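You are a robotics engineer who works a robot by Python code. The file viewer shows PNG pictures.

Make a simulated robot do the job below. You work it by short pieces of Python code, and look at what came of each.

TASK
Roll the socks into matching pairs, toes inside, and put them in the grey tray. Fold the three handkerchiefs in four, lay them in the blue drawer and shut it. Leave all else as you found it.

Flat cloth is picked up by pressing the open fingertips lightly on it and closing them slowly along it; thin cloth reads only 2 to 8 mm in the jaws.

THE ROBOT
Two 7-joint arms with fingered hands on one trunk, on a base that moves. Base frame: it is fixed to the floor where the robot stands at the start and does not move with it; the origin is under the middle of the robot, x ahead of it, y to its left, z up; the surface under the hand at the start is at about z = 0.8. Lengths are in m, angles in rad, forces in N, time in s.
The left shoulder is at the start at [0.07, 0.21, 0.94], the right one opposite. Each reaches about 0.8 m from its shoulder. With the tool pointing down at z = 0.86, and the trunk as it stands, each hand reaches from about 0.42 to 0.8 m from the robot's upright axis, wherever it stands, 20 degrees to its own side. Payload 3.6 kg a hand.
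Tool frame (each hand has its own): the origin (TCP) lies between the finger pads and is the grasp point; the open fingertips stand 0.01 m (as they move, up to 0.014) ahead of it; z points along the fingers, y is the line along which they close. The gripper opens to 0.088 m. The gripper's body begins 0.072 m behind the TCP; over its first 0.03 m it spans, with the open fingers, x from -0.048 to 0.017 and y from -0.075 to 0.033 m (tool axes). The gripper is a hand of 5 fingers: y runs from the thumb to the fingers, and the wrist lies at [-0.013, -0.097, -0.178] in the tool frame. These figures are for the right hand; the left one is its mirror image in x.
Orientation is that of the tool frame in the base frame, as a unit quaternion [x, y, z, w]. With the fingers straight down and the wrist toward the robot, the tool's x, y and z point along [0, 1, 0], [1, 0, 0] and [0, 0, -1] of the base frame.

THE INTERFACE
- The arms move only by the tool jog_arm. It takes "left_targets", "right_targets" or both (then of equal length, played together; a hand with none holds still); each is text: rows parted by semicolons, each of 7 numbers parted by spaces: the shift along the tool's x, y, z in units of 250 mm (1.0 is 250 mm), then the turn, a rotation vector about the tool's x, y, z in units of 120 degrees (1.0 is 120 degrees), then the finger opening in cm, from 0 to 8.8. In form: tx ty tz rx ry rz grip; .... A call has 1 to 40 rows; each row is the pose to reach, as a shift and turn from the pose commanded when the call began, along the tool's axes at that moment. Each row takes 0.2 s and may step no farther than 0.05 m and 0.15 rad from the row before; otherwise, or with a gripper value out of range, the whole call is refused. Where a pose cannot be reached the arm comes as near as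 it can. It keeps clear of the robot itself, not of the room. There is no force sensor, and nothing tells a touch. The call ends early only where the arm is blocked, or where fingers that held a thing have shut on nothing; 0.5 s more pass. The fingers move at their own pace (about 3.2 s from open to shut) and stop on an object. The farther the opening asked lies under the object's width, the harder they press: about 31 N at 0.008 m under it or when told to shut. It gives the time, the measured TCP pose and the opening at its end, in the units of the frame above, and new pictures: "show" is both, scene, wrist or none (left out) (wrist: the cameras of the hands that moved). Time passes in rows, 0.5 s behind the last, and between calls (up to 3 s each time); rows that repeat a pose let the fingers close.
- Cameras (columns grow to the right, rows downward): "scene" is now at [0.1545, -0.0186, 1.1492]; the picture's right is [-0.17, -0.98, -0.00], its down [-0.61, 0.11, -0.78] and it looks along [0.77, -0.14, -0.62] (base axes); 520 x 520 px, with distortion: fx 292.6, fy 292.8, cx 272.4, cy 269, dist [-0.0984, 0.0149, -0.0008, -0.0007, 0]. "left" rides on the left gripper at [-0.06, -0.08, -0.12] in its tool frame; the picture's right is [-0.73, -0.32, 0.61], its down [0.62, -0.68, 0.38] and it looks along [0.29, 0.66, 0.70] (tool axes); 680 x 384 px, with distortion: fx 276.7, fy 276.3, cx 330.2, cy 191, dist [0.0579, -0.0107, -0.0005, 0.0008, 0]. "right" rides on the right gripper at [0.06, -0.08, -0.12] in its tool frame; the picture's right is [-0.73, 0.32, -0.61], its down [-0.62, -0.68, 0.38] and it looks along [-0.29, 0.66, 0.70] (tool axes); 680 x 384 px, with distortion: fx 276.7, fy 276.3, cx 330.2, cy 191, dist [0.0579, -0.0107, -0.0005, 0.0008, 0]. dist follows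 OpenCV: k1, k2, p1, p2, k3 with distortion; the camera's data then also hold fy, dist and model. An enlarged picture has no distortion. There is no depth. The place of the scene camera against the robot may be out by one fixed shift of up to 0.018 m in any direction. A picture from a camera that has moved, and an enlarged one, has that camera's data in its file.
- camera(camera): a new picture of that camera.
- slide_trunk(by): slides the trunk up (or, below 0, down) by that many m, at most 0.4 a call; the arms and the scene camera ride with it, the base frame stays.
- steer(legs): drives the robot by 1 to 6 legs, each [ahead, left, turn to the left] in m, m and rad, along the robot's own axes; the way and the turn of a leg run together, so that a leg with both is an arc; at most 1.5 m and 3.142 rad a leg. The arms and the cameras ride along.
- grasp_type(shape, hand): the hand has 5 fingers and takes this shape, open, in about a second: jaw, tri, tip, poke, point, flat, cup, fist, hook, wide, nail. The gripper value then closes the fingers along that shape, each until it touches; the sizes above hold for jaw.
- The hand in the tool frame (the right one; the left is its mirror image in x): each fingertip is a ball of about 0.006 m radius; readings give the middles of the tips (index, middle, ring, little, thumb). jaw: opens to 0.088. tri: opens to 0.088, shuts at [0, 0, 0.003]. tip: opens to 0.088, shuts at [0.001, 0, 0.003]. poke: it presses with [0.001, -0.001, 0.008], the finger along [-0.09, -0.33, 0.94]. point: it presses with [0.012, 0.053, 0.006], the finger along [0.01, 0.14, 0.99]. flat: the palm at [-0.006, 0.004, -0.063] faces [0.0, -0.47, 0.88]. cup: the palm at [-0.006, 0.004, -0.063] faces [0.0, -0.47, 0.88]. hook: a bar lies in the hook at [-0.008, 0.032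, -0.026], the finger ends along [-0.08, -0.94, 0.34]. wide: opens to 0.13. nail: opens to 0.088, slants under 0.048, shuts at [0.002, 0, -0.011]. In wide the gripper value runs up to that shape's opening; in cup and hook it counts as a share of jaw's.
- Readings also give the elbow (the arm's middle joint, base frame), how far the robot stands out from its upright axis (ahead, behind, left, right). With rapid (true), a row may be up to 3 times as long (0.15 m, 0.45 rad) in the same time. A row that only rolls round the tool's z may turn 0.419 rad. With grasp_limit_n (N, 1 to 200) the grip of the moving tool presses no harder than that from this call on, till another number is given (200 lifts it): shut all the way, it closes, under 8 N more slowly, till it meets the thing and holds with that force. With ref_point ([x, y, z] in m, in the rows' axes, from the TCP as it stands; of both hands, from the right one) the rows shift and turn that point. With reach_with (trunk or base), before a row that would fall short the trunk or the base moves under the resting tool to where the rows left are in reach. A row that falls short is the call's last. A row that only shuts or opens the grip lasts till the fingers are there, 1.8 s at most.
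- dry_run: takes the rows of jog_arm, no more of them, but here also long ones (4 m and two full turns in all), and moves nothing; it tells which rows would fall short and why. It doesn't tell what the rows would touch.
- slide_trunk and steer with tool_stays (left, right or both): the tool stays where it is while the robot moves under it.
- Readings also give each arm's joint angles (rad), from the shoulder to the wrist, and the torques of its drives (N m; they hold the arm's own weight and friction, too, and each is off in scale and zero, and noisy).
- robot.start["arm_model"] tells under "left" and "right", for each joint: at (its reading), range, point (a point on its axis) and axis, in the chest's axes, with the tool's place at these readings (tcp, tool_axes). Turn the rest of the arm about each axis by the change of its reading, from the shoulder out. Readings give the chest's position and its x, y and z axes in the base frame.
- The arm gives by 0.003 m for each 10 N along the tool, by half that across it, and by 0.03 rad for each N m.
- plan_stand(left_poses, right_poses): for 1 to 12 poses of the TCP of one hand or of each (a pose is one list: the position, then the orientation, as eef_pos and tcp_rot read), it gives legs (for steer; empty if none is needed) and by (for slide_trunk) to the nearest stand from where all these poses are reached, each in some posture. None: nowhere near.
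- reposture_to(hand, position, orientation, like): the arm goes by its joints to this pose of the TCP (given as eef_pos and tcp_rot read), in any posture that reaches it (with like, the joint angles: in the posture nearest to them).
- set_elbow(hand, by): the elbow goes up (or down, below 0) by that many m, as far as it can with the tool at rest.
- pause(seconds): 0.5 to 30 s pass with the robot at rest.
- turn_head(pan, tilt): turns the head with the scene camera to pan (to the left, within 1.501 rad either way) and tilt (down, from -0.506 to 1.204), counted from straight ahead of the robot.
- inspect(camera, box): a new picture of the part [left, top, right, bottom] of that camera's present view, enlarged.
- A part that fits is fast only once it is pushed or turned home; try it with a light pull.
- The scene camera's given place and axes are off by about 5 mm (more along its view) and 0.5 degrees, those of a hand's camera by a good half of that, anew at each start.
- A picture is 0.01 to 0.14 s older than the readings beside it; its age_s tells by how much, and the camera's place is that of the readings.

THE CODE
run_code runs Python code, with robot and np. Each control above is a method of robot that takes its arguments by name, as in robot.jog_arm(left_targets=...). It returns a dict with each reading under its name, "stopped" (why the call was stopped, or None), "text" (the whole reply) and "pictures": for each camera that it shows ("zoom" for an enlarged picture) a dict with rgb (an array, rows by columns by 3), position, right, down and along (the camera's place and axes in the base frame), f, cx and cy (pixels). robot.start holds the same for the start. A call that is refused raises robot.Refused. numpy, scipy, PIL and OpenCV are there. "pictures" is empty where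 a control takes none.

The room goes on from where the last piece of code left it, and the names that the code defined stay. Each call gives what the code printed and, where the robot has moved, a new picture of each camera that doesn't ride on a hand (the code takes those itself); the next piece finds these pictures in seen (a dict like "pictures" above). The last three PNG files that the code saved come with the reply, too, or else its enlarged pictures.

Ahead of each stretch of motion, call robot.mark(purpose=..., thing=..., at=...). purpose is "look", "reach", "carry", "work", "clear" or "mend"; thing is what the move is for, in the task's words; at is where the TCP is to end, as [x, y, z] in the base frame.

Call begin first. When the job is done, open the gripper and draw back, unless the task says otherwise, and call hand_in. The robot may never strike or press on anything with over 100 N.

Request:
begin()

```text
The code runs in /workdir/runs/start0.
t: 0.0
left_eef_pos: [0.5573, 0.1121, 0.8429]
left_tcp_rot: [0.706, 0.708, 0.0, 0.0]
left_gripper_width: 0.0877
left_shape: jaw
left_fingertips: [[-0.0047, 0.0498, 0.0027], [0.0088, 0.0498, 0.0027], [0.023, 0.0508, -0.0006], [0.0358, 0.0488, -0.0164], [0.0007, -0.0494, 0.0008]]
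left_joint angles: [2.056, 0.648, -1.918, 1.855, 1.304, -1.187, 1.285]
left_joint torques: [9.59, -1.42, 5.25, -1.63, -0.42, 0.19, 0.05]
left_elbow: [0.306, 0.374, 1.053]
right_eef_pos: [0.4893, -0.2889, 0.9023]
right_tcp_rot: [0.708, 0.707, 0.0, -0.002]
right_gripper_width: 0.0877
right_shape: jaw
right_fingertips: [[0.0055, 0.0491, 0.0024], [-0.0087, 0.05, 0.0029], [-0.0226, 0.0501, -0.0002], [-0.0359, 0.0483, -0.0162], [-0.0003, -0.0499, 0.0011]]
right_joint angles: [2.496, 1.183, -2.169, 2.044, -1.632, 1.222, -2.299]
right_joint torques: [8.59, -6.7, 6.28, -1.91, -0.37, -0.29, -0.04]
right_elbow: [0.166, -0.485, 1.04]
trunk travel left (down, up): [-0.475, 0.465]
robot x, y, heading: [-0.001, -0.0031, 0.0]
stands out: [0.62, 0.27, 0.44, 0.56]
chest position: [0.0025, -0.0006, 0.9395]
chest axes: [[1.0, 0.0, -0.0026], [0.0, 1.0, 0.0006], [0.0026, -0.0006, 1.0]]
head pan, tilt: [-0.175, 0.668]
at 0 s; pictures: scene
```

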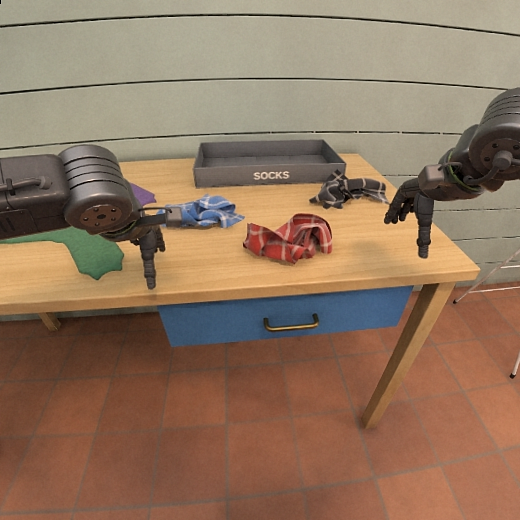

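```python
import numpy as np, cv2, json
from PIL import Image
print(robot.start.keys())
print(robot.start['arm_model'])
def save(p,name,scale=1):
    im=Image.fromarray(np.array(p['rgb']).astype(np.uint8))
    if scale!=1: im=im.resize((int(im.width*scale),int(im.height*scale)),Image.LANCZOS)
    im.save(name)
r=robot.camera(camera='scene'); S0=r['pictures']['scene']; save(S0,'a.png',2)
print({k:v for k,v in S0.items() if k!='rgb'})
r=robot.camera(camera='left'); save(r['pictures']['left'],'b.png',1.5)
r=robot.camera(camera='right'); save(r['pictures']['right'],'c.png',1.5)
print(r.keys()); print(r['text'])
```

```text
dict_keys(['stopped', 'text', 't', 'left_eef_pos', 'left_tcp_rot', 'left_gripper_width', 'left_shape', 'left_fingertips', 'left_joint angles', 'left_joint torques', 'left_elbow', 'right_eef_pos', 'right_tcp_rot', 'right_gripper_width', 'right_shape', 'right_fingertips', 'right_joint angles', 'right_joint torques', 'right_elbow', 'trunk travel left (down, up)', 'robot x, y, heading', 'stands out', 'chest position', 'chest axes', 'head pan, tilt', 'pictures', 'arm_model'])
{'left': {'at': [2.0553, 0.64752, -1.91777, 1.85546, 1.30306, -1.187, 1.28474], 'range': [[-1.15192, 2.96706], [-0.40143, 2.56563], [-2.56563, 2.56563], [0.03491, 2.51327], [-2.86234, 2.86234], [-1.41372, 1.41372], [-3.00197, 3.00197]], 'point': [[0.0675, 0.143, 0.0002], [0.0675, 0.2109, 0.0002], [0.1324, 0.2664, 0.0345], [0.303, 0.3742, 0.1136], [0.3687, 0.302, 0.1109], [0.455, 0.1259, 0.0836], [0.4883, 0.1259, 0.0399]], 'axis': [[0.0, -1.0, 0.0006], [-0.4681, 0.0006, 0.8837], [-0.7048, -0.6035, -0.373], [0.259, 0.2706, -0.9272], [-0.4359, 0.8894, 0.1378], [-0.7627, -0.2838, -0.5811], [-0.6062, 0.0006, 0.7953]], 'slides': [False, False, False, False, False, False, False], 'tcp': [0.5529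, 0.1131, -0.0937], 'tool_axes': [[-0.001, 1.0, -0.0015], [1.0, 0.001, 0.0055], [0.0055, -0.0015, -1.0]]}, 'right': {'at': [2.49565, 1.18351, -2.16944, 2.04448, -1.63241, 1.22086, -2.2979], 'range': [[-1.15192, 2.96706], [-0.40143, 2.56563], [-2.56563, 2.56563], [0.03491, 2.51327], [-2.86234, 2.86234], [-1.41372, 1.41372], [-3.00197, 3.00197]], 'point': [[0.0675, -0.1418, 0.0004], [0.0675, -0.2097, 0.0005], [0.0884, -0.2949, 0.0283], [0.1635, -0.4846, 0.1013], [0.2473, -0.4392, 0.1226], [0.3871, -0.3005, 0.1435], [0.4203, -0.3005, 0.0996]], 'axis': [[0.0, -1.0, 0.0006], [0.8001, -0.0004, -0.5999], [0.2266, -0.9257, 0.3028], [-0.3479, 0.2134, 0.9129], [0.7062, 0.7001, 0.1054], [-0.5941, 0.667, -0.4497], [0.6039, 0.0005, -0.797]], 'slides': [False, False, False, False, False, False, False], 'tcp': [0.4845, -0.2877, -0.0341], 'tool_axes': [[0.0021, 1.0, 0.0023], [1.0, -0.0021, 0.0026], [0.0026, 0.0023, -1.0]]}}
{'position': array([ 0.1545, -0.0186,  1.1492]), 'right': array([-1.734e-01, -9.848e-01, -2.000e-04]), 'down': array([-0.613 ,  0.1081, -0.7826]), 'along': array([ 0.7708, -0.1356, -0.6225]), 'f': 292.6, 'cx': 272.4, 'cy': 269.0, 'fy': 292.8, 'dist': array([-0.0984,  0.0149, -0.0008, -0.0007,  0.    ]), 'model': 'radial', 'age_s': 0.051}
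dict_keys(['stopped', 'text', 'taken', 'pictures'])
taken
at 0 s; pictures: a.png, b.png, c.png
```

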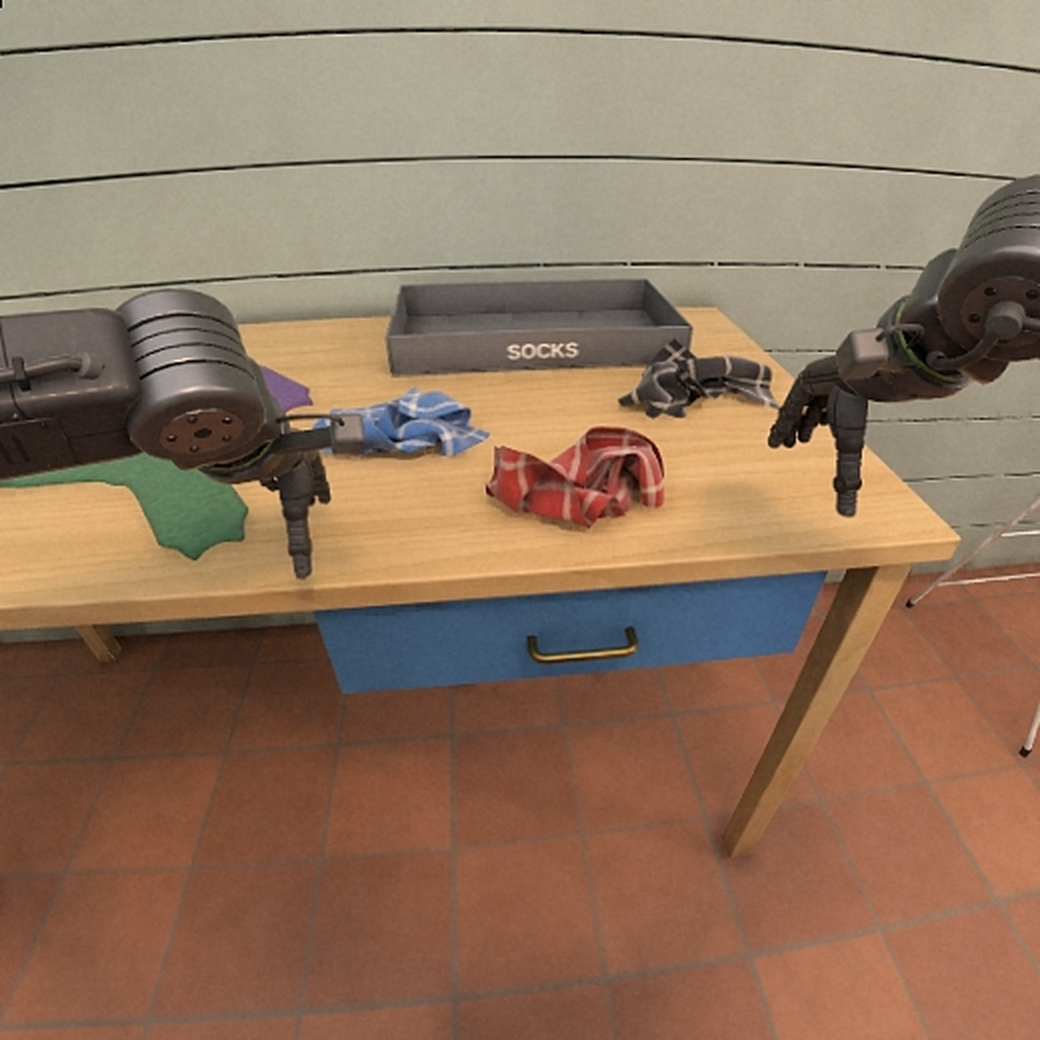

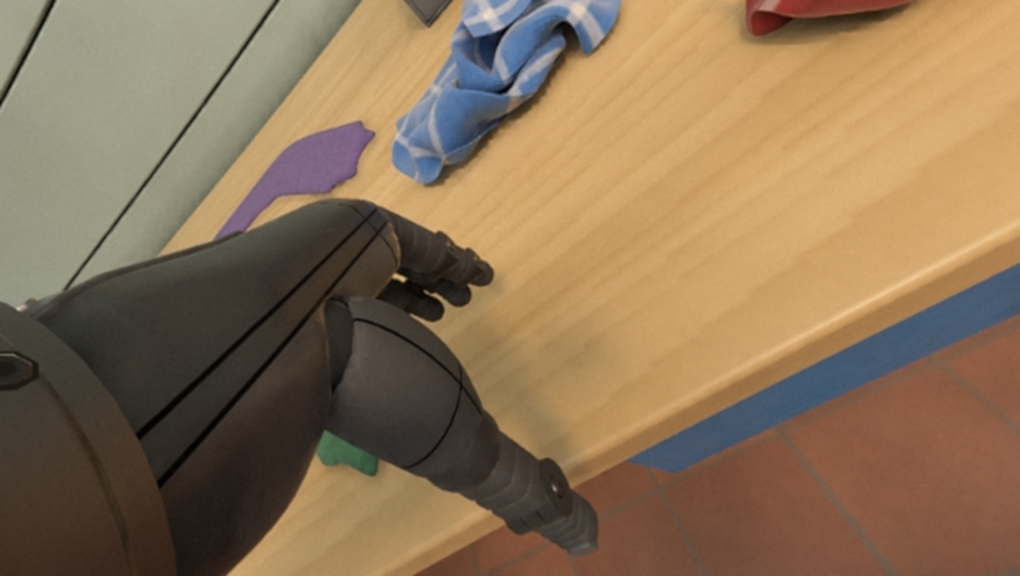

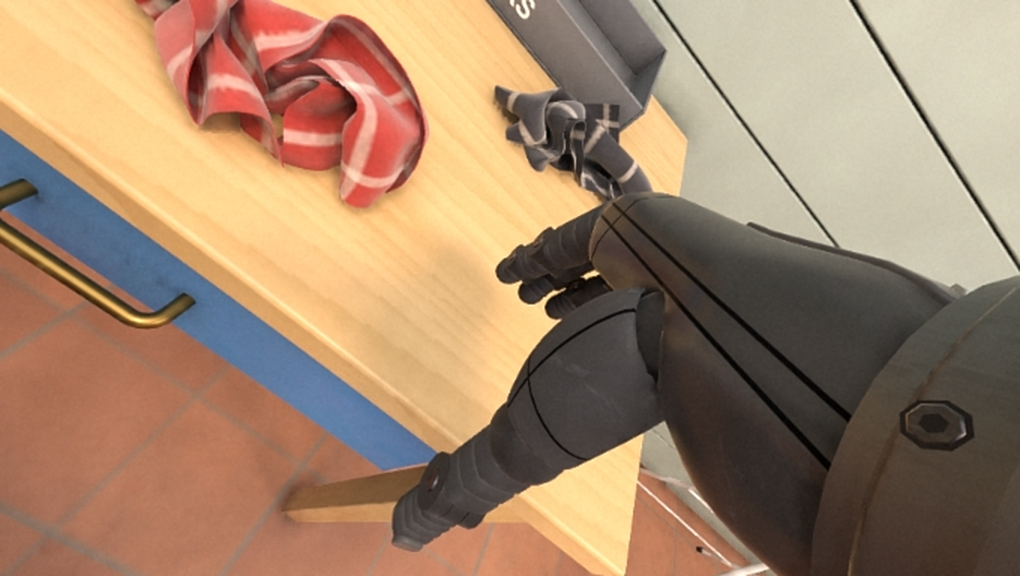

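```python
from scipy.spatial.transform import Rotation as Rot, Slerp
ST={}
def upd(r):
    for k,v in r.items():
        if k not in('pictures','text'): ST[k]=v
    return r
upd(robot.start)
def ray(p,u,v):
    K=np.array([[p['f'],0,p['cx']],[0,p.get('fy',p['f']),p['cy']],[0,0,1.]])
    d=p.get('dist',None)
    if d is not None:
        x,y=cv2.undistortPointsIter(np.array([[[u,v]]],float),K,np.array(d,float),None,None,(cv2.TERM_CRITERIA_COUNT|cv2.TERM_CRITERIA_EPS,100,1e-9))[0,0]
    else: x,y=(u-p['cx'])/p['f'],(v-p['cy'])/p.get('fy',p['f'])
    w=x*np.array(p['right'])+y*np.array(p['down'])+np.array(p['along'])
    return np.array(p['position']),w/np.linalg.norm(w)
def onz(p,u,v,z=0.8):
    o,w=ray(p,u,v); return o+w*(z-o[2])/w[2]
def proj(p,P):
    P=np.atleast_2d(np.array(P,float))-np.array(p['position'])
    c=np.stack([P@np.array(p['right']),P@np.array(p['down']),P@np.array(p['along'])],1)
    x=c[:,0]/c[:,2]; y=c[:,1]/c[:,2]
    d=p.get('dist',None)
    if d is not None:
        k1,k2,p1,p2,k3=d; r2=x*x+y*y; f=1+k1*r2+k2*r2*r2+k3*r2**3
        x,y=x*f+2*p1*x*y+p2*(r2+2*x*x), y*f+p1*(r2+2*y*y)+2*p2*x*y
    out=np.stack([x*p['f']+p['cx'],y*p.get('fy',p['f'])+p['cy']],1)
    out[c[:,2]<=0.01]=-1e4
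    return out
def tri(obs):
    A=np.zeros((3,3));b=np.zeros(3);R=[]
    for p,u,v in obs:
        o,w=ray(p,u,v);M=np.eye(3)-np.outer(w,w);A+=M;b+=M@o;R.append((M,o))
    X=np.linalg.solve(A,b)
    return X,[np.linalg.norm(M@(X-o)) for M,o in R]
np.set_printoptions(precision=4,suppress=True,linewidth=150)
for n,(u,v) in dict(frontR=(958,538),backR=(718,308),frontL=(0,607),backL=(240,324),trayFL=(390,375),trayFR=(690,360)).items():
    print(n,onz(S0,u/2,v/2))
robot.mark(purpose='look',thing='socks',at=[0.557,0.112,1.04])
r=upd(robot.slide_trunk(by=0.22)); 
r=upd(robot.turn_head(pan=0.6,tilt=0.8)); S1=r['pictures']['scene']; save(S1,'a.png',2); print(r['text'])
```

```text
frontR [ 0.514  -0.5055  0.8   ]
backR [ 1.2487 -0.5606  0.8   ]
frontL [0.5731 0.4062 0.8   ]
backL [1.3333 0.3645 0.8   ]
trayFL [1.0154 0.0665 0.8   ]
trayFR [ 0.994  -0.4008  0.8   ]
t: 4.9
left_eef_pos: [0.5575, 0.1121, 1.0629]
left_tcp_rot: [0.706, 0.708, 0.0, 0.0]
left_gripper_width: 0.0877
left_shape: jaw
left_fingertips: [[-0.0047, 0.0498, 0.0027], [0.0088, 0.0498, 0.0027], [0.023, 0.0508, -0.0006], [0.0358, 0.0488, -0.0164], [0.0007, -0.0494, 0.0008]]
left_joint angles: [2.054, 0.649, -1.915, 1.857, 1.304, -1.19, 1.285]
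left_joint torques: [9.72, -1.39, 5.12, -1.84, -0.39, 0.17, 0.07]
left_elbow: [0.306, 0.374, 1.272]
right_eef_pos: [0.4896, -0.2888, 1.1222]
right_tcp_rot: [0.708, 0.707, 0.0, -0.002]
right_gripper_width: 0.0877
right_shape: jaw
right_fingertips: [[0.0055, 0.0491, 0.0024], [-0.0087, 0.05, 0.0029], [-0.0226, 0.0501, -0.0002], [-0.0359, 0.0483, -0.0162], [-0.0003, -0.0499, 0.0011]]
right_joint angles: [2.494, 1.183, -2.169, 2.046, -1.632, 1.222, -2.297]
right_joint torques: [8.67, -6.81, 6.28, -1.96, -0.34, -0.27, -0.04]
right_elbow: [0.166, -0.485, 1.26]
trunk travel left (down, up): [-0.695, 0.245]
robot x, y, heading: [-0.001, -0.0031, 0.0]
stands out: [0.62, 0.27, 0.44, 0.56]
chest position: [0.0031, -0.0007, 1.1595]
chest axes: [[1.0, 0.0, -0.0026], [0.0, 1.0, 0.0006], [0.0026, -0.0006, 1.0]]
head pan, tilt: [0.602, 0.801]
at 5 s; pictures: scene, a.png
```

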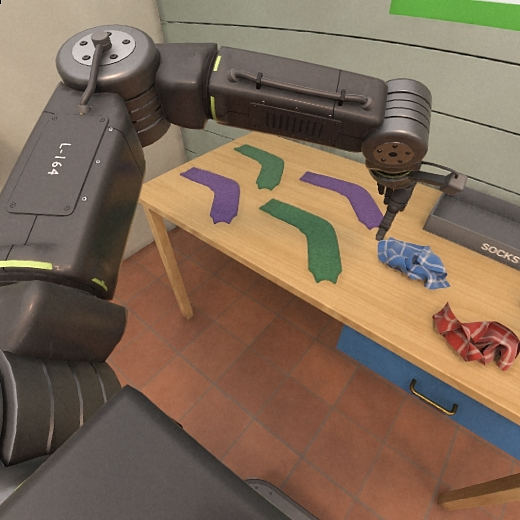

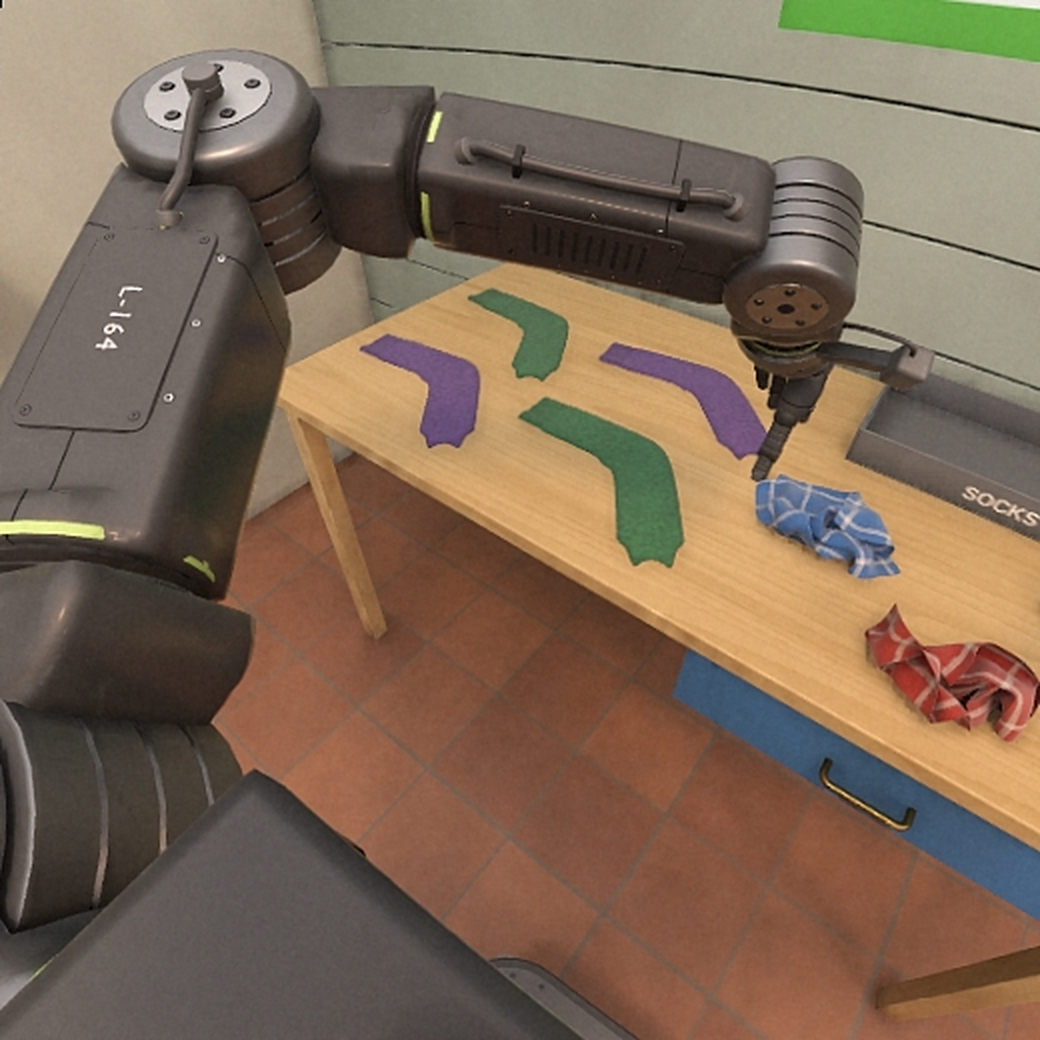

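```python
def ortho(p,x0,x1,y0,y1,z=0.8,res=0.001,grid=0.05,name=None,marks=()):
    # image: up = +x, left = +y
    xs=np.arange(x1,x0,-res); ys=np.arange(y1,y0,-res)
    Y,X=np.meshgrid(ys,xs)
    uv=proj(p,np.stack([X.ravel(),Y.ravel(),np.full(X.size,z)],1)).astype(np.float32)
    im=cv2.remap(np.ascontiguousarray(p['rgb']).astype(np.uint8),uv[:,0].reshape(X.shape),uv[:,1].reshape(X.shape),cv2.INTER_CUBIC)
    raw=im.copy()
    if grid:
        ov=im.copy()
        for x in np.arange(np.ceil(x0/grid)*grid,x1,grid):
            i=int(round((x1-x)/res)); cv2.line(ov,(0,i),(im.shape[1],i),(255,255,255),1)
        for y in np.arange(np.ceil(y0/grid)*grid,y1,grid):
            j=int(round((y1-y)/res)); cv2.line(ov,(j,0),(j,im.shape[0]),(255,255,255),1)
        im=cv2.addWeighted(im,0.72,ov,0.28,0)
        for x in np.arange(np.ceil(x0/grid)*grid,x1,grid):
            i=int(round((x1-x)/res)); cv2.putText(im,'%.2f'%x,(2,i-2),cv2.FONT_HERSHEY_SIMPLEX,0.4,(0,0,160),1,cv2.LINE_AA)
        for y in np.arange(np.ceil(y0/grid)*grid,y1,grid):
            j=int(round((y1-y)/res)); cv2.putText(im,'%.2f'%y,(j-14,11),cv2.FONT_HERSHEY_SIMPLEX,0.38,(0,0,160),1,cv2.LINE_AA)
    for m in marks:
        cv2.circle(im,(int(round((y1-m[1])/res)),int(round((x1-m[0])/res))),4,(255,0,255),1,cv2.LINE_AA)
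    if name: Image.fromarray(im).save(name)
    return raw
Z=robot.inspect(camera='scene',box=[165,120,405,300])['pictures']['zoom']; save(Z,'a.png'); print(Z['rgb'].shape,{k:v for k,v in Z.items() if k!='rgb'})
Z1=Z
print('green toe',tri([(S0,196/2,559/2),(S1,636/2,565/2)]))
print('tray FL',tri([(S0,390/2,375/2),(S1,847/2,458/2)]))
print('drawer BL',tri([(S0,342/2,693/2),(S1,673/2,696/2)]))
print('handle L',tri([(S0,531/2,638/2),(S1,828/2,762/2)]))
print('handle R',tri([(S0,631/2,630/2),(S1,910/2,811/2)]))
ortho(S1,0.4,1.4,-0.3,1.2,z=0.8,res=0.00125,grid=0.1,name='b.png');
```

```text
(520, 520, 3) {'position': array([0.1325, 0.0533, 1.3563]), 'right': array([ 0.5658, -0.8245, -0.002 ]), 'down': array([-0.5936, -0.4057, -0.6951]), 'along': array([ 0.5723,  0.3945, -0.719 ]), 'f': 607.1, 'cx': 231.3, 'cy': 388.8, 'age_s': 0.02}
green toe (array([0.5951, 0.2304, 0.8108]), [np.float64(0.003314053008647977), np.float64(0.003314053008647921)])
tray FL (array([0.9495, 0.0622, 0.8258]), [np.float64(0.0022656946673308086), np.float64(0.0022656946673308264)])
drawer BL (array([0.5534, 0.1293, 0.6464]), [np.float64(0.0036281418957309886), np.float64(0.00362814189573091)])
handle L (array([ 0.5264, -0.0666,  0.7268]), [np.float64(0.004524234098914367), np.float64(0.004524234098914316)])
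handle R (array([ 0.5145, -0.1603,  0.7339]), [np.float64(0.0051044891857834175), np.float64(0.005104489185783335)])
at 5 s; pictures: a.png, b.png
```

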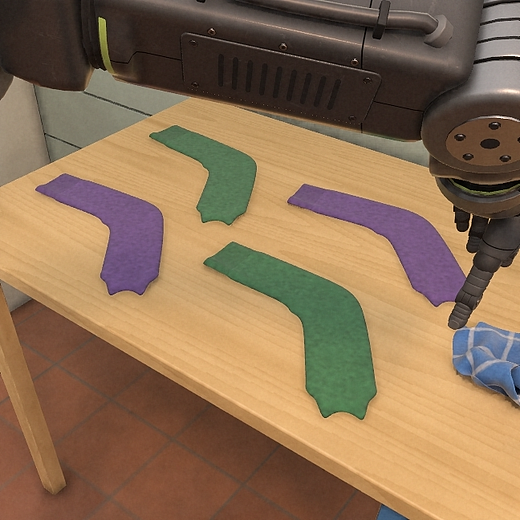

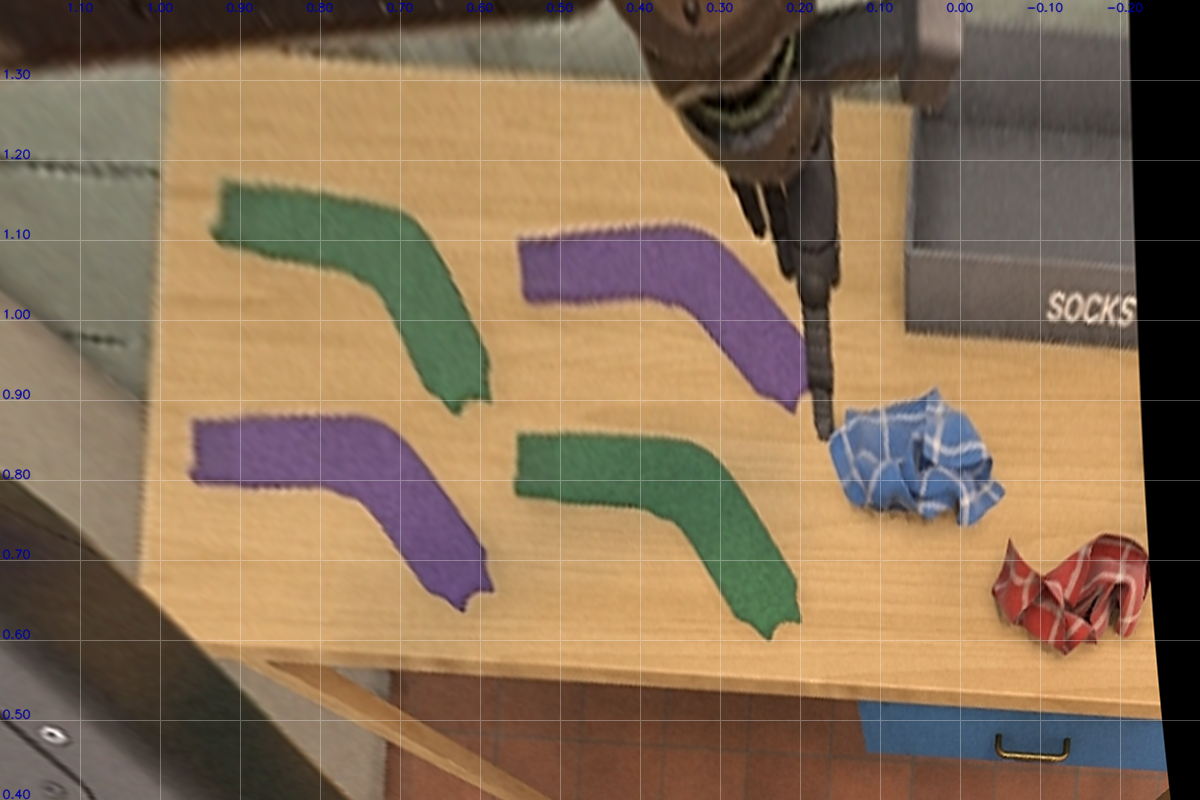

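```python
AM=robot.start['arm_model']
from scipy.optimize import least_squares
def rodr(a,t):
    K=np.array([[0,-a[2],a[1]],[a[2],0,-a[0]],[-a[1],a[0],0]]); return np.eye(3)+np.sin(t)*K+(1-np.cos(t))*K@K
MOD={}
for h in('left','right'):
    m=AM[h]; ax=np.array(m['axis']); ax/=np.linalg.norm(ax,axis=1)[:,None]
    MOD[h]=dict(q0=np.array(m['at']),rng=np.array(m['range']),pt=np.array(m['point']),ax=ax,tcp=np.array(m['tcp']),R=Rot.from_matrix(np.array(m['tool_axes']).T).as_matrix())
def fk(h,q,full=False):
    m=MOD[h]; R=np.eye(3); t=np.zeros(3); P=[];A=[]
    for i in range(7):
        P.append(R@m['pt'][i]+t);A.append(R@m['ax'][i])
        Ri=rodr(m['ax'][i],q[i]-m['q0'][i]); ti=m['pt'][i]-Ri@m['pt'][i]
        t=R@ti+t; R=R@Ri
    p=R@m['tcp']+t; Rt=R@m['R']
    return (p,Rt,np.array(P),np.array(A)) if full else (p,Rt)
def ik(h,p,R,q,iters=80,margin=0.03,qref=None):
    m=MOD[h]; q=np.array(q,float); lo=m['rng'][:,0]+margin; hi=m['rng'][:,1]-margin
    for it in range(iters):
        pp,RR,P,A=fk(h,q,True)
        e=np.r_[p-pp,0.3*Rot.from_matrix(R@RR.T).as_rotvec()]
        if np.linalg.norm(e)<3e-4 and it>3: break
        J=np.vstack([np.cross(A,pp-P).T,0.3*A.T])
        w=np.ones(7)
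        for _ in range(2):
            Jw=J*w; dq=w*(Jw.T@np.linalg.solve(Jw@Jw.T+1e-4*np.eye(6),e))
            bad=((q<=lo+1e-6)&(dq<0))|((q>=hi-1e-6)&(dq>0)); w[bad]=0
        s=np.abs(dq).max()
        if s>0.25: dq*=0.25/s
        q=np.clip(q+dq,lo,hi)
    pp,RR=fk(h,q)
    return q,np.linalg.norm(p-pp),np.linalg.norm(Rot.from_matrix(R@RR.T).as_rotvec())
def chest():
    return np.array(ST['chest position']),np.array(ST['chest axes']).T
for h in('left','right'):
    p,R=fk(h,ST[h+'_joint angles']); c,C=chest(); print(c+C@p,ST[h+'_eef_pos'])
    p,R,P,A=fk(h,ST[h+'_joint angles'],True); print((P-p)@R); print(A@R)
print(onz(S1,250,480,0.2),onz(S1,250,480,0.3),onz(S1,320,519,0.2),onz(S1,128,385,1.15))
Z=robot.inspect(camera='scene',box=[250,190,350,290])['pictures']['zoom']; save(Z,'a.png',2)
L1=robot.camera(camera='left')['pictures']['left']; save(L1,'b.png',1.5)
R1=robot.camera(camera='right')['pictures']['right']; save(R1,'d.png',1.5)
```

```text
[0.5551 0.1126 1.0645] [0.5575, 0.1121, 1.0629]
[[ 0.0305 -0.4843 -0.0957]
 [ 0.0984 -0.4842 -0.0959]
 [ 0.1538 -0.4191 -0.1299]
 [ 0.2614 -0.248  -0.2084]
 [ 0.189  -0.1826 -0.2054]
 [ 0.0126 -0.0969 -0.1779]
 [ 0.0127 -0.0639 -0.134 ]]
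[[-1.     -0.0019  0.0014]
 [-0.0003 -0.4636 -0.886 ]
 [-0.6025 -0.707   0.3702]
 [ 0.2696  0.2563  0.9282]
 [ 0.8908 -0.4326 -0.1393]
 [-0.2819 -0.7663  0.5774]
 [ 0.     -0.6018 -0.7986]]
[ 0.487  -0.2879  1.1232] [0.4896, -0.2888, 1.1222]
[[ 0.1449 -0.4167 -0.0351]
 [ 0.077  -0.4166 -0.0353]
 [-0.0081 -0.3955 -0.0632]
 [-0.1975 -0.32   -0.1365]
 [-0.1518 -0.2363 -0.1575]
 [-0.0126 -0.0969 -0.1779]
 [-0.0126 -0.0638 -0.1339]]
[[-1.      0.0015 -0.0022]
 [-0.0002  0.7991  0.6012]
 [-0.9247  0.2287 -0.3043]
 [ 0.2145 -0.3472 -0.9129]
 [ 0.7027  0.7041 -0.1026]
 [ 0.664  -0.5971  0.45  ]
 [-0.0001  0.6019  0.7986]]
[0.2014 0.1938 0.2   ] [0.1955 0.1816 0.3   ] [ 0.2365 -0.0546  0.2   ] [0.14   0.1868 1.15  ]
at 5 s; pictures: a.png, b.png, d.png
```

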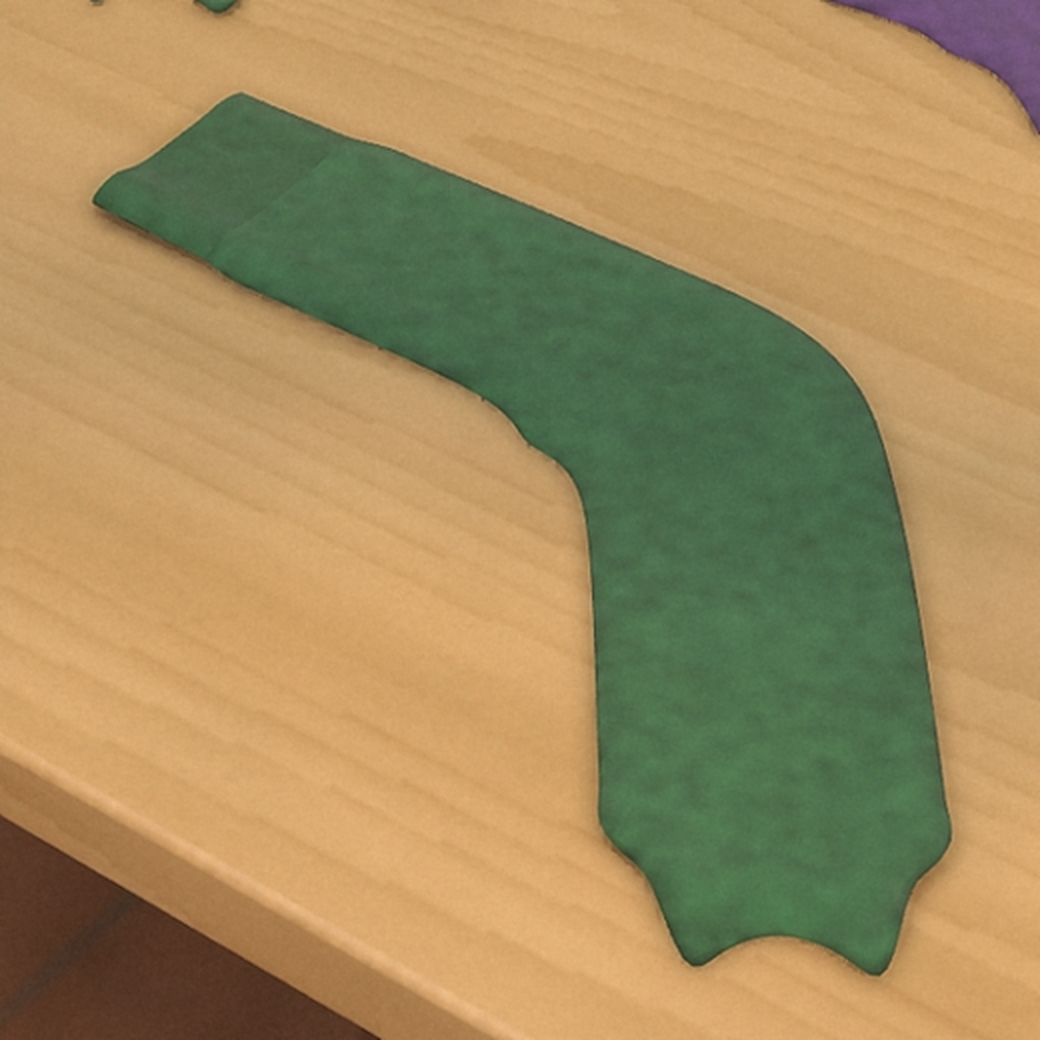

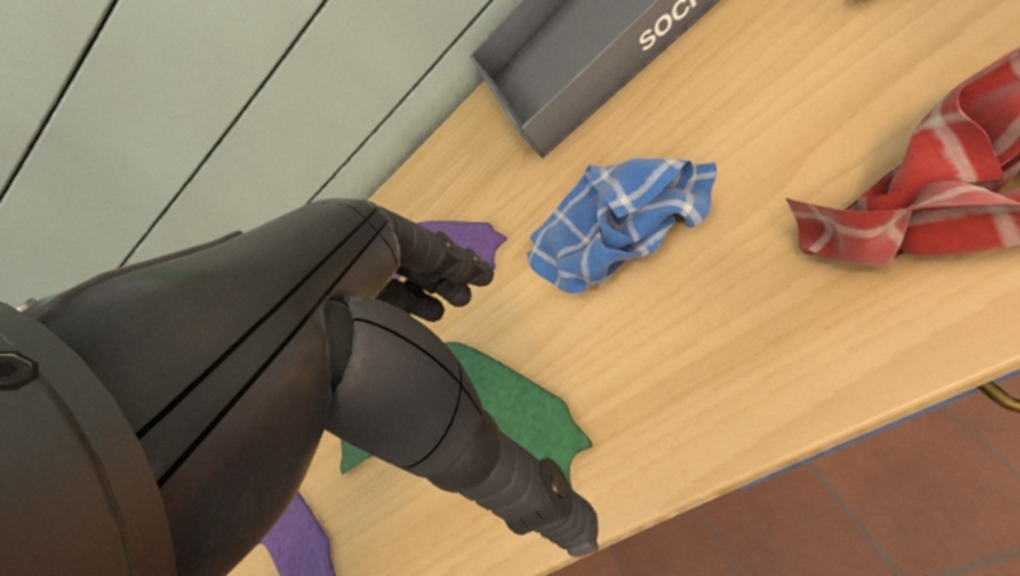

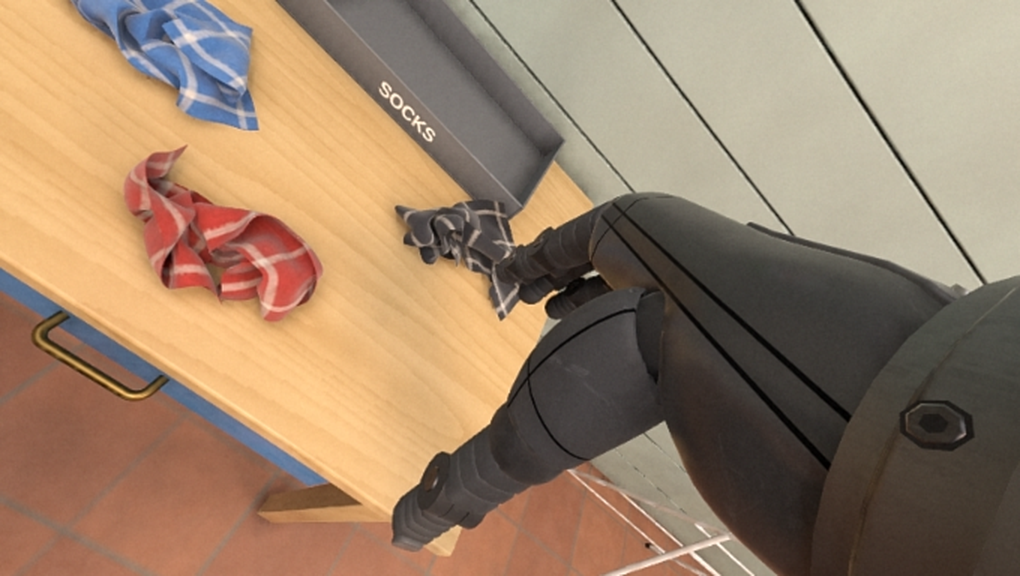

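```python
ZT=Z
print('blue corner',tri([(L1,717/1.5,163/1.5),(R1,258/1.5,130/1.5),(S1,900/2,574/2),(S0,490/2,435/2)]))
print('blue corner',tri([(L1,717/1.5,163/1.5),(R1,258/1.5,130/1.5)]))
print('red corner',tri([(L1,786/1.5,198/1.5),(R1,187/1.5,145/1.5)]),tri([(L1,786/1.5,198/1.5),(R1,187/1.5,145/1.5),(S1,896/2,603/2),(S0,497/2,446/2)]))
print('toe',tri([(L1,593/1.5,445/1.5),(ZT,879/2,975/2)]))
print('cuff',tri([(L1,341/1.5,474/1.5),(ZT,93/2,204/2)]))
print('tray',tri([(L1,543/1.5,158/1.5),(S1,847/2,458/2),(S0,390/2,375/2)]))
print('tray top FL',tri([(L1,521/1.5,129/1.5),(S1,861/2,429/2),(S0,386/2,335/2)]))
print('tray top BL',tri([(L1,472/1.5,56/1.5),(S0,401/2,286/2)]))
print('tray top FR',tri([(R1,524/1.5,206/1.5),(S0,691/2,328/2)]))
print('tray top BR',tri([(R1,564/1.5,141/1.5),(S0,647/2,280/2)]))
print('table FR',tri([(R1,462/1.5,535/1.5),(S0,960/2,538/2)]))
def sweep(pa,pb,box,zs,res=0.002):
    out=[]
    for z in zs:
        a=cv2.cvtColor(ortho(pa,*box,z=z,res=res,grid=0),cv2.COLOR_RGB2GRAY).astype(np.float32)
        b=cv2.cvtColor(ortho(pb,*box,z=z,res=res,grid=0),cv2.COLOR_RGB2GRAY).astype(np.float32)
        a=cv2.GaussianBlur(a,(0,0),1)-cv2.GaussianBlur(a,(0,0),6); b=cv2.GaussianBlur(b,(0,0),1)-cv2.GaussianBlur(b,(0,0),6)
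        out.append((a*b).sum()/np.sqrt((a*a).sum()*(b*b).sum()))
    return np.array(out)
zs=np.arange(0.79,0.835,0.003)
print(zs); print(sweep(L1,S1,(0.58,0.72,0.17,0.23),zs))
for z in (0.80,0.81,0.82):
    print(z,onz(L1,593/1.5,445/1.5,z),onz(ZT,879/2,975/2,z))
```

```text
blue corner (array([ 0.7601, -0.0591,  0.8163]), [np.float64(0.0028549591987099645), np.float64(0.005223287802313006), np.float64(0.005236007169918819), np.float64(0.00492387041241891)])
blue corner (array([ 0.7643, -0.0606,  0.8065]), [np.float64(0.00015216352711190125), np.float64(0.0001521635271120791)])
red corner (array([ 0.6659, -0.056 ,  0.8465]), [np.float64(0.0003665596117651775), np.float64(0.0003665596117653155)]) (array([ 0.663 , -0.0559,  0.857 ]), [np.float64(0.0034902988642818004), np.float64(0.00515722702351535), np.float64(0.005878414242492502), np.float64(0.005695863884616448)])
toe (array([0.5964, 0.1869, 0.8266]), [np.float64(0.00398537336294441), np.float64(0.003985373362944462)])
cuff (array([0.7472, 0.5273, 0.8216]), [np.float64(0.004280221788370212), np.float64(0.0042802217883703446)])
tray (array([0.9277, 0.0609, 0.8356]), [np.float64(0.002826250890381411), np.float64(0.004146362405761538), np.float64(0.0030281881333732523)])
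tray top FL (array([0.9265, 0.0584, 0.8901]), [np.float64(0.0023692296388671402), np.float64(0.0043312011609344305), np.float64(0.0037143963027471884)])
tray top BL (array([1.1523, 0.0431, 0.8925]), [np.float64(0.0026320454201530182), np.float64(0.0026320454201529484)])
tray top FR (array([ 0.9227, -0.3661,  0.8753]), [np.float64(0.0032461849591684916), np.float64(0.003246184959168583)])
tray top BR (array([ 1.15  , -0.3767,  0.881 ]), [np.float64(0.005563321260744033), np.float64(0.005563321260744051)])
table FR (array([ 0.5106, -0.5003,  0.8038]), [np.float64(0.0019777976321060935), np.float64(0.001977797632106116)])
[0.79  0.793 0.796 0.799 0.802 0.805 0.808 0.811 0.814 0.817 0.82  0.823 0.826 0.829 0.832]
[0.3522 0.3738 0.3988 0.4226 0.443  0.4484 0.4359 0.4188 0.411  0.4079 0.3972 0.3729 0.329  0.2825 0.2398]
0.8 [0.604  0.1924 0.8   ] [0.6218 0.1978 0.8   ]
0.81 [0.6007 0.1888 0.81  ] [0.613  0.1952 0.81  ]
0.82 [0.5974 0.1851 0.82  ] [0.6042 0.1926 0.82  ]
at 5 s; pictures: none, as the robot has not moved
```

```python
def crop(p,u,v,r=25,s=10,pts=()):
    im=np.array(p['rgb']).astype(np.uint8)
    M=np.array([[s,0,-(u-r)*s],[0,s,-(v-r)*s]],float)
    o=cv2.warpAffine(im,M,(2*r*s,2*r*s),flags=cv2.INTER_CUBIC)
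    for q in pts: cv2.drawMarker(o,(int((q[0]-u+r)*s),int((q[1]-v+r)*s)),(255,0,255),cv2.MARKER_CROSS,14,1)
    return o
def tipsW(st,h):
    R=Rot.from_quat(st[h+'_tcp_rot']).as_matrix(); return np.array(st[h+'_eef_pos'])+np.array(st[h+'_fingertips'])@R.T
ims=[]
for p,st,h in((S0,robot.start,'left'),(S0,robot.start,'right'),(S1,ST,'left'),(L1,ST,'left'),(R1,ST,'right'),(Z1,ST,'left')):
    uv=proj(p,tipsW(st,h)); print(uv[4],uv[0]); ims.append(crop(p,*np.round(uv[4]),r=20,pts=uv))
Image.fromarray(np.vstack([np.hstack(ims[:3]),np.hstack(ims[3:])])).save('a.png')
```

```text
[149.5401 293.4049] [160.8154 256.8496]
[422.8437 262.0581] [387.0517 228.3451]
[377.6353 241.6706] [399.2471 213.4991]
[377.2837 335.9516] [320.0168 180.487 ]
[282.317  337.1426] [339.3694 179.5825]
[452.8173 331.3975] [500.6637 271.1837]
at 5 s; pictures: a.png
```

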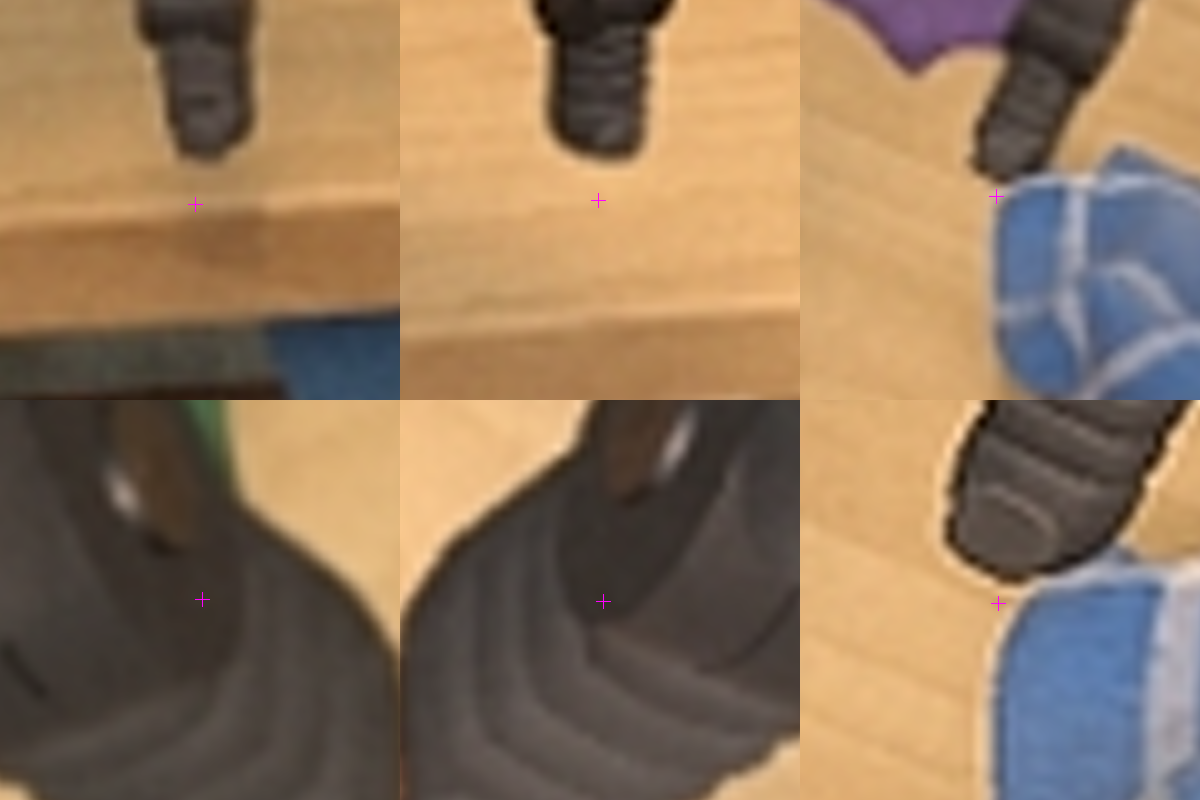

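```python
def overlay(p,pts,name=None,s=2,rad=None,col=(255,0,255)):
    im=cv2.resize(np.array(p['rgb']).astype(np.uint8),None,fx=s,fy=s,interpolation=cv2.INTER_CUBIC)
    pts=np.atleast_2d(pts); uv=proj(p,pts)
    for P,q in zip(pts,uv):
        if abs(q[0])>5000 or abs(q[1])>5000: continue
        c=(int((q[0]+0.5)*s),int((q[1]+0.5)*s))
        r=3 if rad is None else int(rad*p['f']*s/((P-p['position'])@p['along']))
        cv2.circle(im,c,r,col,1,cv2.LINE_AA)
    if name: Image.fromarray(im).save(name)
    return im
overlay(L1,np.vstack([tipsW(ST,'left'),ST['left_eef_pos']]),'a.png',rad=0.006)
overlay(R1,np.vstack([tipsW(ST,'right'),ST['right_eef_pos']]),'b.png',rad=0.006)
for p,h in((L1,'left'),(R1,'right')):
    R=Rot.from_quat(ST[h+'_tcp_rot']).as_matrix(); print((p['position']-ST[h+'_eef_pos'])@R,p['right']@R,p['down']@R,p['along']@R,p['f'],p['cx'],p['cy'])
```

```text
[-0.0591 -0.0802 -0.1204] [-0.7241 -0.3257  0.6079] [ 0.6266 -0.6791  0.3825] [0.2881 0.6578 0.6959] 276.7 330.2 191.0
[ 0.0589 -0.0796 -0.12  ] [-0.7281  0.3212 -0.6055] [-0.6211 -0.6829  0.3846] [-0.2899  0.6561  0.6967] 276.7 330.2 191.0
at 5 s; pictures: a.png, b.png
```

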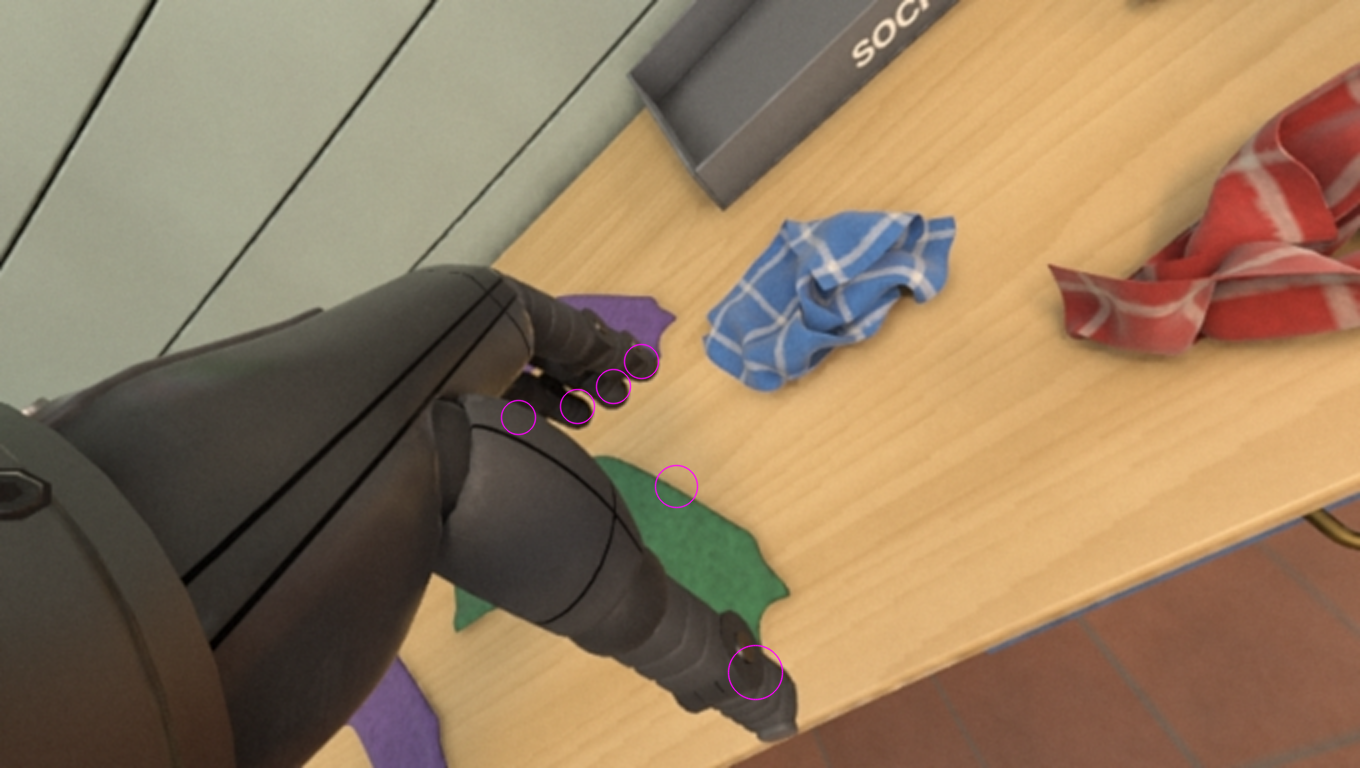

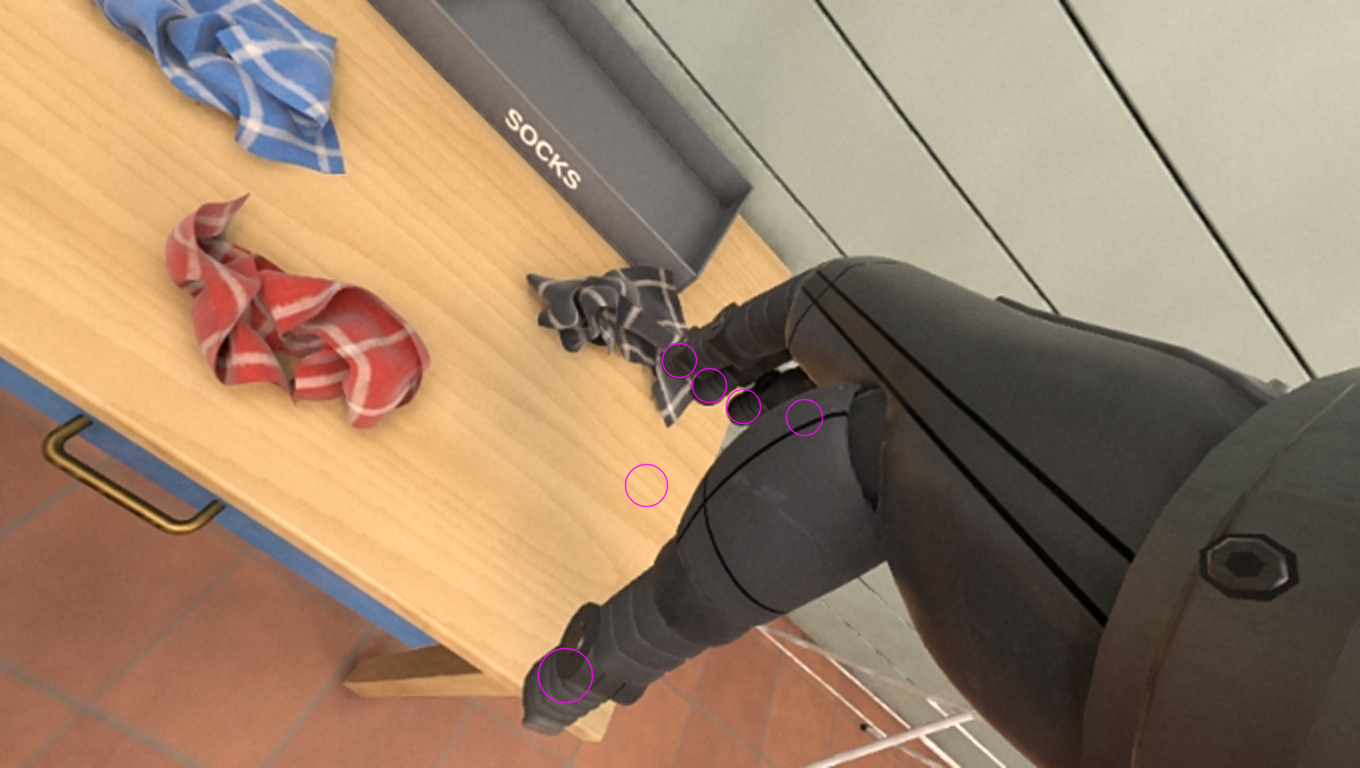

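```python
SC=np.zeros(9)
def corr(p,x=None,head=0.0):
    x=SC if x is None else x
    q=dict(p); C=np.stack([p['right'],p['down'],p['along']],1)
    C2=C@Rot.from_rotvec(x[3:6]).as_matrix()
    q['position']=np.array(p['position'])+Rot.from_euler('z',head).apply(x[:3])+C@x[6:9]
    q['right'],q['down'],q['along']=C2.T
    return q
PTS=[[(L1,717/1.5,163/1.5),(R1,258/1.5,130/1.5),(S1,900/2,574/2),(S0,490/2,435/2)],
[(L1,786/1.5,198/1.5),(R1,187/1.5,145/1.5),(S1,896/2,603/2),(S0,497/2,446/2)],
[(L1,593/1.5,445/1.5),(ZT,879/2,975/2),(S0,243/2,540/2)],
[(L1,341/1.5,474/1.5),(ZT,93/2,204/2)],
[(L1,543/1.5,158/1.5),(S1,847/2,458/2),(S0,390/2,375/2)],
[(L1,521/1.5,129/1.5),(S1,861/2,429/2),(S0,386/2,335/2)],
[(R1,524/1.5,206/1.5),(S0,691/2,328/2)],
[(R1,462/1.5,535/1.5),(S0,960/2,538/2)],
[(R1,668/2,426/2),(S0,781/2,408/2)],
[(R1,527/2,275/2),(S0,618/2,403/2)],
[(R1,85/2,422/2),(S0,531/2,638/2),(S1,828/2,762/2)],
[(R1,216/2,506/2),(S0,631/2,630/2),(S1,910/2,811/2)],
[(S0,342/2,693/2),(S1,673/2,696/2)]]
PTS=[[(p,u-0.3,v-0.3) for p,u,v in o] for o in PTS]
KN=[(S0,tipsW(robot.start,'right')[0],387.3,220),(S0,tipsW(robot.start,'right')[4],422.8,253.5),(S0,tipsW(robot.start,'left')[4],151,285),(S1,tipsW(ST,'left')[4],379.8,236.5)]
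def isS(p): return p['rgb'].shape[0]==520 and p['rgb'].shape[1]==520
def res(x,show=False):
    out=[]
    for o in PTS:
        oo=[(corr(p,x) if isS(p) else p,u,v) for p,u,v in o]; X,_=tri(oo)
        e=[(proj(p,X)[0]-[u,v])*290/p['f'] for p,u,v in oo]
        if show: print(X,np.round(np.ravel(e),1))
        out+=list(np.ravel(e))
    for p,X,u,v in KN:
        e=proj(corr(p,x),X)[0]-[u,v]; out+=list(e)
        if show: print(e)
    return np.r_[out,x[:3]/0.012,x[3:6]/0.006,x[6:9]/0.004]
s=least_squares(res,np.zeros(9),x_scale=0.01); SC=s.x; print(SC); res(SC,True);
```

```text
[-0.0001  0.0051 -0.0068 -0.0031  0.0065 -0.0016 -0.0001  0.0052 -0.0048]
[ 0.7652 -0.0596  0.8048] [-0.6  1.2 -0.2  0.3  0.4 -0.4  0.4  0. ]
[ 0.6662 -0.0561  0.8463] [ 0.4  0.5  0.8  0.2  0.4  0.3 -0.8 -0.2]
[0.6019 0.1893 0.8089] [-0.  -0.2  0.1  0.2 -0.3 -0. ]
[0.7461 0.5261 0.8164] [ 0.9  0.2 -0.1 -0.5]
[0.955  0.0618 0.8114] [-0.   0.2 -0.5 -0.1  0.6 -0.2]
[0.953  0.0593 0.869 ] [ 0.2  1.   0.1 -0.5  0.4 -0. ]
[ 0.9437 -0.3737  0.8578] [ 0. -0.  0.  0.]
[ 0.5141 -0.5124  0.7848] [ 0.9  2.4 -1.9 -0.2]
[ 0.7735 -0.4394  0.808 ] [ 0.1  0.3 -0.3 -0.1]
[ 0.8045 -0.2262  0.8144] [ 0. -0.  0.  0.]
[ 0.5266 -0.069   0.7087] [-0.4 -1.3  0.2  0.6  0.5  0.2]
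[ 0.5194 -0.1668  0.7098] [-0.2 -0.9 -0.4  0.4  0.8  0.5]
[0.5424 0.1275 0.6448] [ 0.1 -0.  -0.1  0. ]
[0.283 1.332]
[0.6672 0.296 ]
[-0.133   0.1569]
[-1.0168 -0.6928]
at 5 s; pictures: none, as the robot has not moved
```

```python
ortho(corr(Z1),0.5,1.3,0.1,1.1,z=0.808,res=0.0008,grid=0.05,name='a.png');
ortho(corr(S0),0.45,1.35,-0.6,0.5,z=0.803,res=0.001,grid=0.1,name='b.png');
```

```text
at 5 s; pictures: a.png, b.png
```

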